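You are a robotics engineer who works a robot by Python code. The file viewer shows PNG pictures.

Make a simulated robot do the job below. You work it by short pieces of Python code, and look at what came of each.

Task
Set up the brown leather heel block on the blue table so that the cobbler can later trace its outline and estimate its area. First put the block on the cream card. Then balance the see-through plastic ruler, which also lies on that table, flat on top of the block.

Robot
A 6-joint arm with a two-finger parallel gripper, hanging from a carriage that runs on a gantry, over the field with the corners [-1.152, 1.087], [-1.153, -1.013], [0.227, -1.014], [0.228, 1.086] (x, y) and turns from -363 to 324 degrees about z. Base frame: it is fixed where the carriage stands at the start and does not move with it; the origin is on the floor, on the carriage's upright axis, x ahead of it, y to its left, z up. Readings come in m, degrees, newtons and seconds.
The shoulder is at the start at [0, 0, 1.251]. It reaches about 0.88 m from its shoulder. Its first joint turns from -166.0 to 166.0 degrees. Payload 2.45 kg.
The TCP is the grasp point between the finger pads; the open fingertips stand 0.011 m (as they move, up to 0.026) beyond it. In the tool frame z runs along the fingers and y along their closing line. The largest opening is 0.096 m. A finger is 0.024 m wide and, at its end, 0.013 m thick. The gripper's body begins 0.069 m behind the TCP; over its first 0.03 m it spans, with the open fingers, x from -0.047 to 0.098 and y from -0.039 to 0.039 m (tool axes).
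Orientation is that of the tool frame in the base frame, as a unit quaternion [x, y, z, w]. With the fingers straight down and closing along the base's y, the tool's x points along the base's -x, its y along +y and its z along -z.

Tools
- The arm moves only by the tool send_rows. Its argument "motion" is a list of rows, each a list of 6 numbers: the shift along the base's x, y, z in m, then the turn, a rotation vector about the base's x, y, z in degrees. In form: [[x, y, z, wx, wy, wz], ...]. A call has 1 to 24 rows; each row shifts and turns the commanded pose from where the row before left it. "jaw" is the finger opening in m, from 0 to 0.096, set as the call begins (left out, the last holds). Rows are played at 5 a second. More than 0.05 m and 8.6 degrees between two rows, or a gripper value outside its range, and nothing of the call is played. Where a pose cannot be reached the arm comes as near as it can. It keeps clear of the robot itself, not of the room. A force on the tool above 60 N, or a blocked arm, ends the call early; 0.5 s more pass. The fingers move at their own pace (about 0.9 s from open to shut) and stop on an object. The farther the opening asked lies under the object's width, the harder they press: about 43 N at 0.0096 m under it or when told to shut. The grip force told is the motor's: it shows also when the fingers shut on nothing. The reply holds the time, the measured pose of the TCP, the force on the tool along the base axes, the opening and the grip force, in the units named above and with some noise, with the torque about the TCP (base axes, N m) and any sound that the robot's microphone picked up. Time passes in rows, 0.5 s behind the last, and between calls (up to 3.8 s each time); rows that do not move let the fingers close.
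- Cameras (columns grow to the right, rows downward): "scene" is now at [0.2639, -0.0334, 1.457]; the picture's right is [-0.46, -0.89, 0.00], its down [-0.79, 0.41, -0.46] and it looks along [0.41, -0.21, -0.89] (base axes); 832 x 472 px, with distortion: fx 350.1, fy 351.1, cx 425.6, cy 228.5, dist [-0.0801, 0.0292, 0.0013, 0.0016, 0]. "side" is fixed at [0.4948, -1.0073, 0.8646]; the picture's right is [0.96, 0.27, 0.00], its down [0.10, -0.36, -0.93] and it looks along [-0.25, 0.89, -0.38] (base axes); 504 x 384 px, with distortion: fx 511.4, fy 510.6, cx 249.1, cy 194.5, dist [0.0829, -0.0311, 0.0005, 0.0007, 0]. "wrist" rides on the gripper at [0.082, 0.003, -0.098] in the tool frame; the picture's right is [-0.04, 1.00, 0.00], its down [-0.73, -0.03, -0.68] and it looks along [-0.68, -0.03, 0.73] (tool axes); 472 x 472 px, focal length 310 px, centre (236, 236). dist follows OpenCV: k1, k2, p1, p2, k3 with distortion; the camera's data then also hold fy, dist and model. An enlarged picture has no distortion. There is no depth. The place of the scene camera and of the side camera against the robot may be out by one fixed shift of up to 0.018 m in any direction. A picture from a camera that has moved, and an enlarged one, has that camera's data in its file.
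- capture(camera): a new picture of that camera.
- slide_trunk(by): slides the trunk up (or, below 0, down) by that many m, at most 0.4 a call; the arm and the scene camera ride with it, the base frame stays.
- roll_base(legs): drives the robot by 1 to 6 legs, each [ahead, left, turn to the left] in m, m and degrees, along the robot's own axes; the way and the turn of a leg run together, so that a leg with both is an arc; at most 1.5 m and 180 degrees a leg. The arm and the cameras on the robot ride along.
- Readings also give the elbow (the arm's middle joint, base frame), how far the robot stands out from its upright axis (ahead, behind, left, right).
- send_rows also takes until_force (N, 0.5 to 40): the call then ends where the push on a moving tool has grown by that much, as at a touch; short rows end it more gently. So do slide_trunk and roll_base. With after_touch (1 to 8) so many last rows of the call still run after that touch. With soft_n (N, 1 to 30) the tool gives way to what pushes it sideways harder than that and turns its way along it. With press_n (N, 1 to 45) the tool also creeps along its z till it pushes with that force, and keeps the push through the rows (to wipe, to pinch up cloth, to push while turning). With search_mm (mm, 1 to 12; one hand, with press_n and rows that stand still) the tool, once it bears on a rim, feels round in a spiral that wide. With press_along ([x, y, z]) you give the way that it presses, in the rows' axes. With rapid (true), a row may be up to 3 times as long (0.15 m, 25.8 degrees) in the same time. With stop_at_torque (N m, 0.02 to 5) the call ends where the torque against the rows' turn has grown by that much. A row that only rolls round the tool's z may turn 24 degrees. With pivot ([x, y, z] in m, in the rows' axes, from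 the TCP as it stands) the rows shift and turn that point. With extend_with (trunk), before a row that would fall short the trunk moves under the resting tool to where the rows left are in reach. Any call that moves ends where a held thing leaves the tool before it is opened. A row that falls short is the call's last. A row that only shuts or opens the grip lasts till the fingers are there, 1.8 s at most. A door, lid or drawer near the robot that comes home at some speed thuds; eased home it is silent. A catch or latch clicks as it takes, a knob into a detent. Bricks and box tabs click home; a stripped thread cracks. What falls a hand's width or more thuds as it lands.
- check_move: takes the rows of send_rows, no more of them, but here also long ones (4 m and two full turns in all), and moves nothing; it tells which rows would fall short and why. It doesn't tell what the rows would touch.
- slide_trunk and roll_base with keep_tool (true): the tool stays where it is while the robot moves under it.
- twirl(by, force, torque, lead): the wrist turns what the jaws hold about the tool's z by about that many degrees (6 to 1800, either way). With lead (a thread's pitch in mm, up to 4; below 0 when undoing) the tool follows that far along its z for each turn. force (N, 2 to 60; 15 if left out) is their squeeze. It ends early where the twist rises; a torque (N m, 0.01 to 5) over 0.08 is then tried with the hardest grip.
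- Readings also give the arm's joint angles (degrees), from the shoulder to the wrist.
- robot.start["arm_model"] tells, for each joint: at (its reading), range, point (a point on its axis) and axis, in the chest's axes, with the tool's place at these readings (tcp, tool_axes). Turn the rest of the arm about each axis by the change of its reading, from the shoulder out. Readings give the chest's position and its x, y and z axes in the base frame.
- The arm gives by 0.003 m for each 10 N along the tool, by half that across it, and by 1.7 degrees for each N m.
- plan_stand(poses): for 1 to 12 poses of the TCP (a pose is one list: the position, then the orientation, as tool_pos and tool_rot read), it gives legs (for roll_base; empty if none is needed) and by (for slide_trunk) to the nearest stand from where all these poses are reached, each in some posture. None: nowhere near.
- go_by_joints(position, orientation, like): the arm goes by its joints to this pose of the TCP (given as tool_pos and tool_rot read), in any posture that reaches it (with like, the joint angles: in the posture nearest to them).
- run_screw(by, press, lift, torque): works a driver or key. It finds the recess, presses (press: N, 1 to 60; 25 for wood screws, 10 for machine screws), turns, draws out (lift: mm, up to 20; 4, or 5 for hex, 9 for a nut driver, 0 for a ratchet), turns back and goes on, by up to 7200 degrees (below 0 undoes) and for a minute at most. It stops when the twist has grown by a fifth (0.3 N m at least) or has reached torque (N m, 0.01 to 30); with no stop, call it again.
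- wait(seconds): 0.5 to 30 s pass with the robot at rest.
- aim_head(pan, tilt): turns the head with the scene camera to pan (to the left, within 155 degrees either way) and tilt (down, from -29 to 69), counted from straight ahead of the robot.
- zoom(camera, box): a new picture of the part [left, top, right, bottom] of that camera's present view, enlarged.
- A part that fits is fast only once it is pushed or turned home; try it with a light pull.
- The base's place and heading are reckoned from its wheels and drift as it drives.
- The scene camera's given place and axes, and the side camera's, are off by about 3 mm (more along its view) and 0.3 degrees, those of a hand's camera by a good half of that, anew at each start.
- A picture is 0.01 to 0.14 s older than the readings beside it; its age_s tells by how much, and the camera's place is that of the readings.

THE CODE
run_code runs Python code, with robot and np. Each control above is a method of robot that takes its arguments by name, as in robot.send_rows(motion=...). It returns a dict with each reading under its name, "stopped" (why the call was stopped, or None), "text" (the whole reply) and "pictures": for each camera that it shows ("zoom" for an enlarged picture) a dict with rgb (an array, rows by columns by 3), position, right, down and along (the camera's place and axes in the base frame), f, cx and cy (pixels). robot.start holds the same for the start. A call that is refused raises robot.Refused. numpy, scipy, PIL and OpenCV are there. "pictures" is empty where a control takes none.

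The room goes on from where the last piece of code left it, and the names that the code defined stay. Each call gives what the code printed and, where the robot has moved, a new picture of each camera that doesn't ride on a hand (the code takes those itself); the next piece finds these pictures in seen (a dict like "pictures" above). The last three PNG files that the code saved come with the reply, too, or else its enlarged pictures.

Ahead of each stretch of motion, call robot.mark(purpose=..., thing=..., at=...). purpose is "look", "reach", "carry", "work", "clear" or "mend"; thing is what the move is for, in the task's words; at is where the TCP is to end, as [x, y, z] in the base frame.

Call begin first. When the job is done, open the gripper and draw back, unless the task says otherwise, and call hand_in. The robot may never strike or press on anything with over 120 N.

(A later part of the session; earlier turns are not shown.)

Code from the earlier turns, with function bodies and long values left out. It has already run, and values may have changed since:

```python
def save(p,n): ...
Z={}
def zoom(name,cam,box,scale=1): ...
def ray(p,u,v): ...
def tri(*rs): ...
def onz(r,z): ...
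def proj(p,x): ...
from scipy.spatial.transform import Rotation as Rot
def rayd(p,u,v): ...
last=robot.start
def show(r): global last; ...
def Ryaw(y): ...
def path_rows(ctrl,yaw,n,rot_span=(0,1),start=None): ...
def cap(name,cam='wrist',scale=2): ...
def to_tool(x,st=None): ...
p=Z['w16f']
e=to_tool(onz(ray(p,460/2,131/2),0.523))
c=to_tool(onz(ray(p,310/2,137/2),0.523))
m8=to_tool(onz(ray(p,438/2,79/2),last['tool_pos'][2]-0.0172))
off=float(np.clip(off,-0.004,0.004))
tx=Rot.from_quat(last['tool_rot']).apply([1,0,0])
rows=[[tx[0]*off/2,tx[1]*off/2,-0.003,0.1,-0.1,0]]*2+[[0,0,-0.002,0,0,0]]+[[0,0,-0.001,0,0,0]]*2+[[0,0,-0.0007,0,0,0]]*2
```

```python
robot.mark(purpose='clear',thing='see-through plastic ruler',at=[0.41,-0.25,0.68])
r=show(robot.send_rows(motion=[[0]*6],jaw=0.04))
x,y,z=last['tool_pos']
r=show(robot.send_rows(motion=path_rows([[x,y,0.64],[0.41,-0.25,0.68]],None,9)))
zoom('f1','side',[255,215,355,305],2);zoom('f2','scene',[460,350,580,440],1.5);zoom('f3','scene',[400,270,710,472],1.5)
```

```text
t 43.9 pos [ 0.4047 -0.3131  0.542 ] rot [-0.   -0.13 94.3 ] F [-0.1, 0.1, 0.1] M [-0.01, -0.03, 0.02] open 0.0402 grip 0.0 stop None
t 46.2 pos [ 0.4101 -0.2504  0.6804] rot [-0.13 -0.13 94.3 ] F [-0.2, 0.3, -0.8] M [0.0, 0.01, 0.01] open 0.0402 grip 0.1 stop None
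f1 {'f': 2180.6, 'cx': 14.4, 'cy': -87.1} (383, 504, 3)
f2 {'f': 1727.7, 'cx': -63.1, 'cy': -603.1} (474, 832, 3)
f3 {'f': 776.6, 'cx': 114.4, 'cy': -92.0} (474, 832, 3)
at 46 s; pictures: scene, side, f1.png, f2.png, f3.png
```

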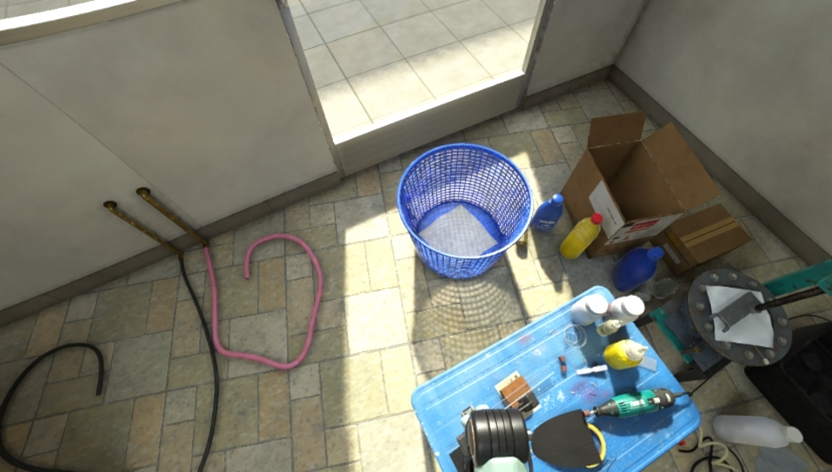

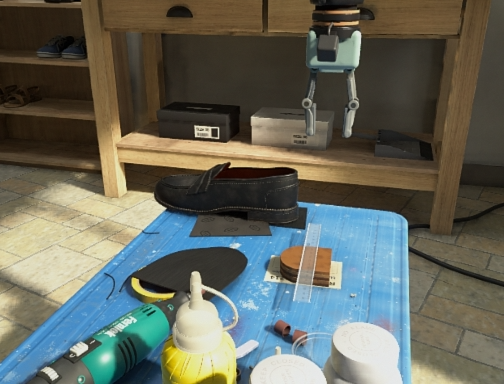

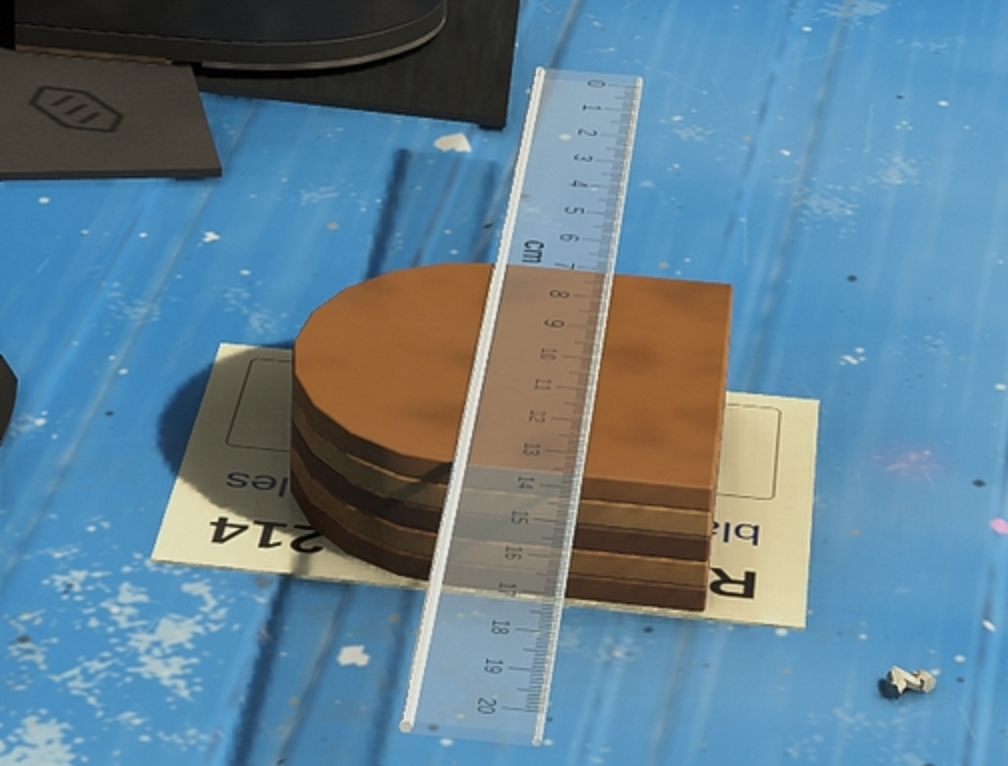

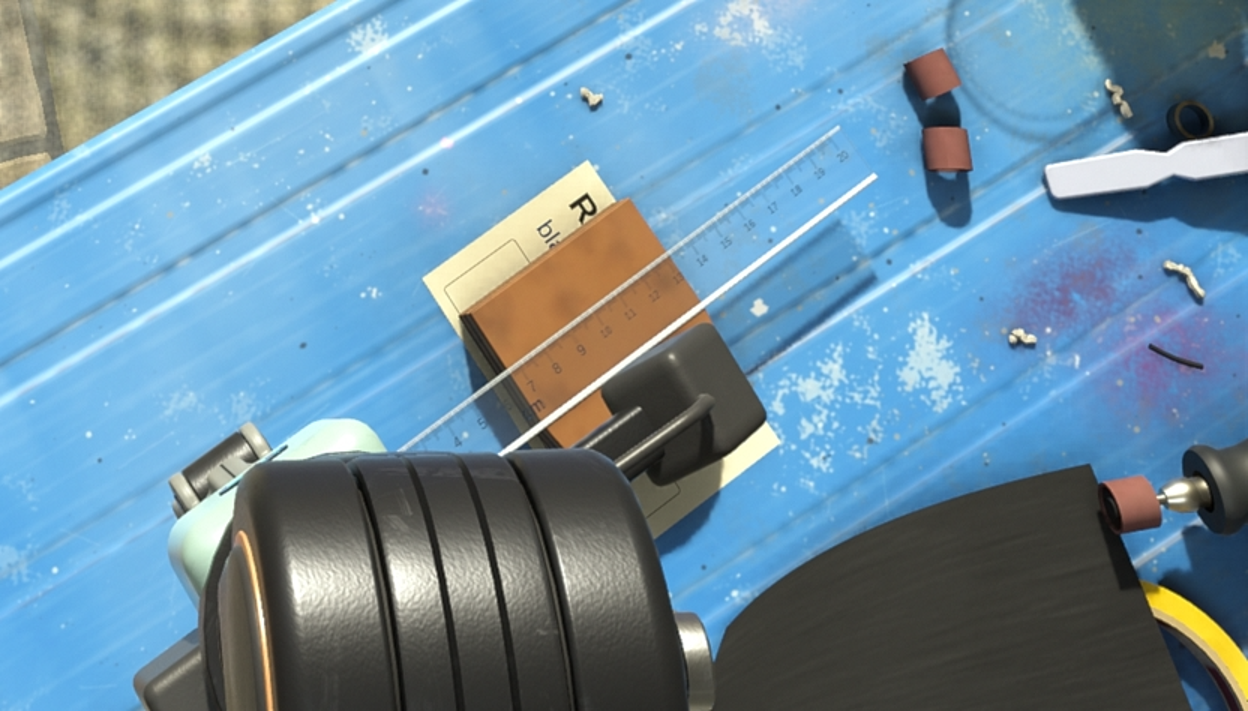

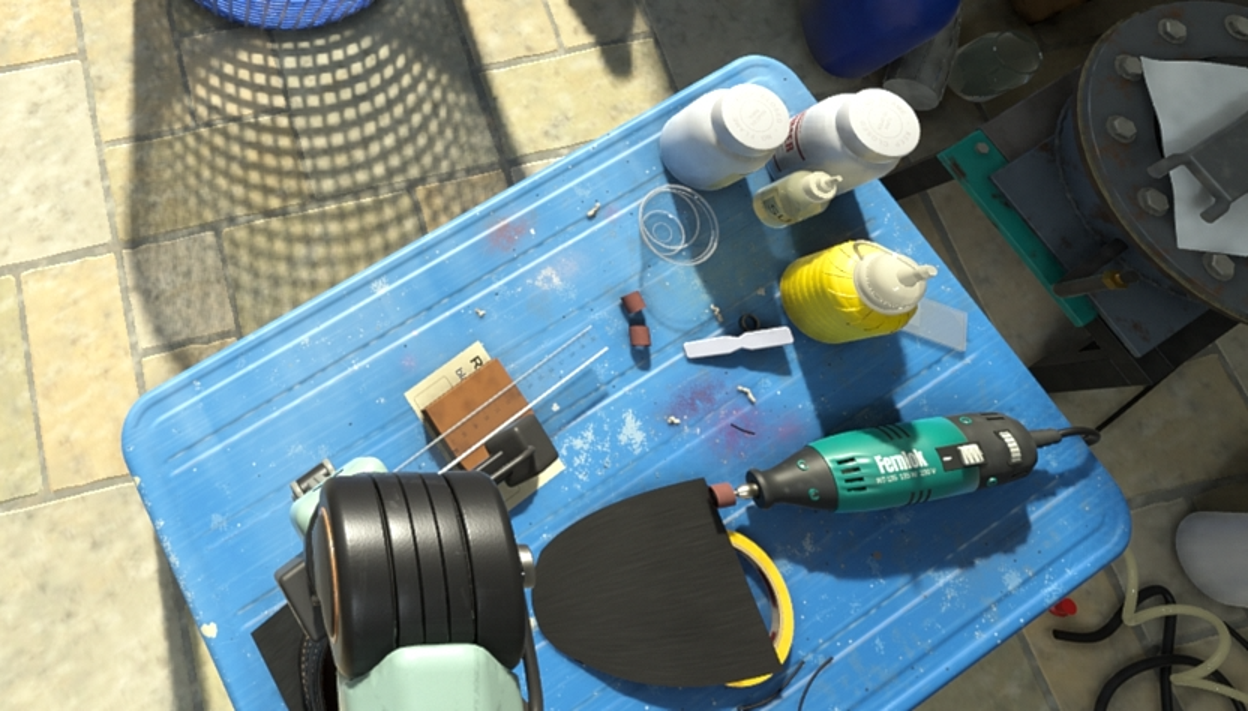

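Request:
hand_in()

```text
Handed in.
```

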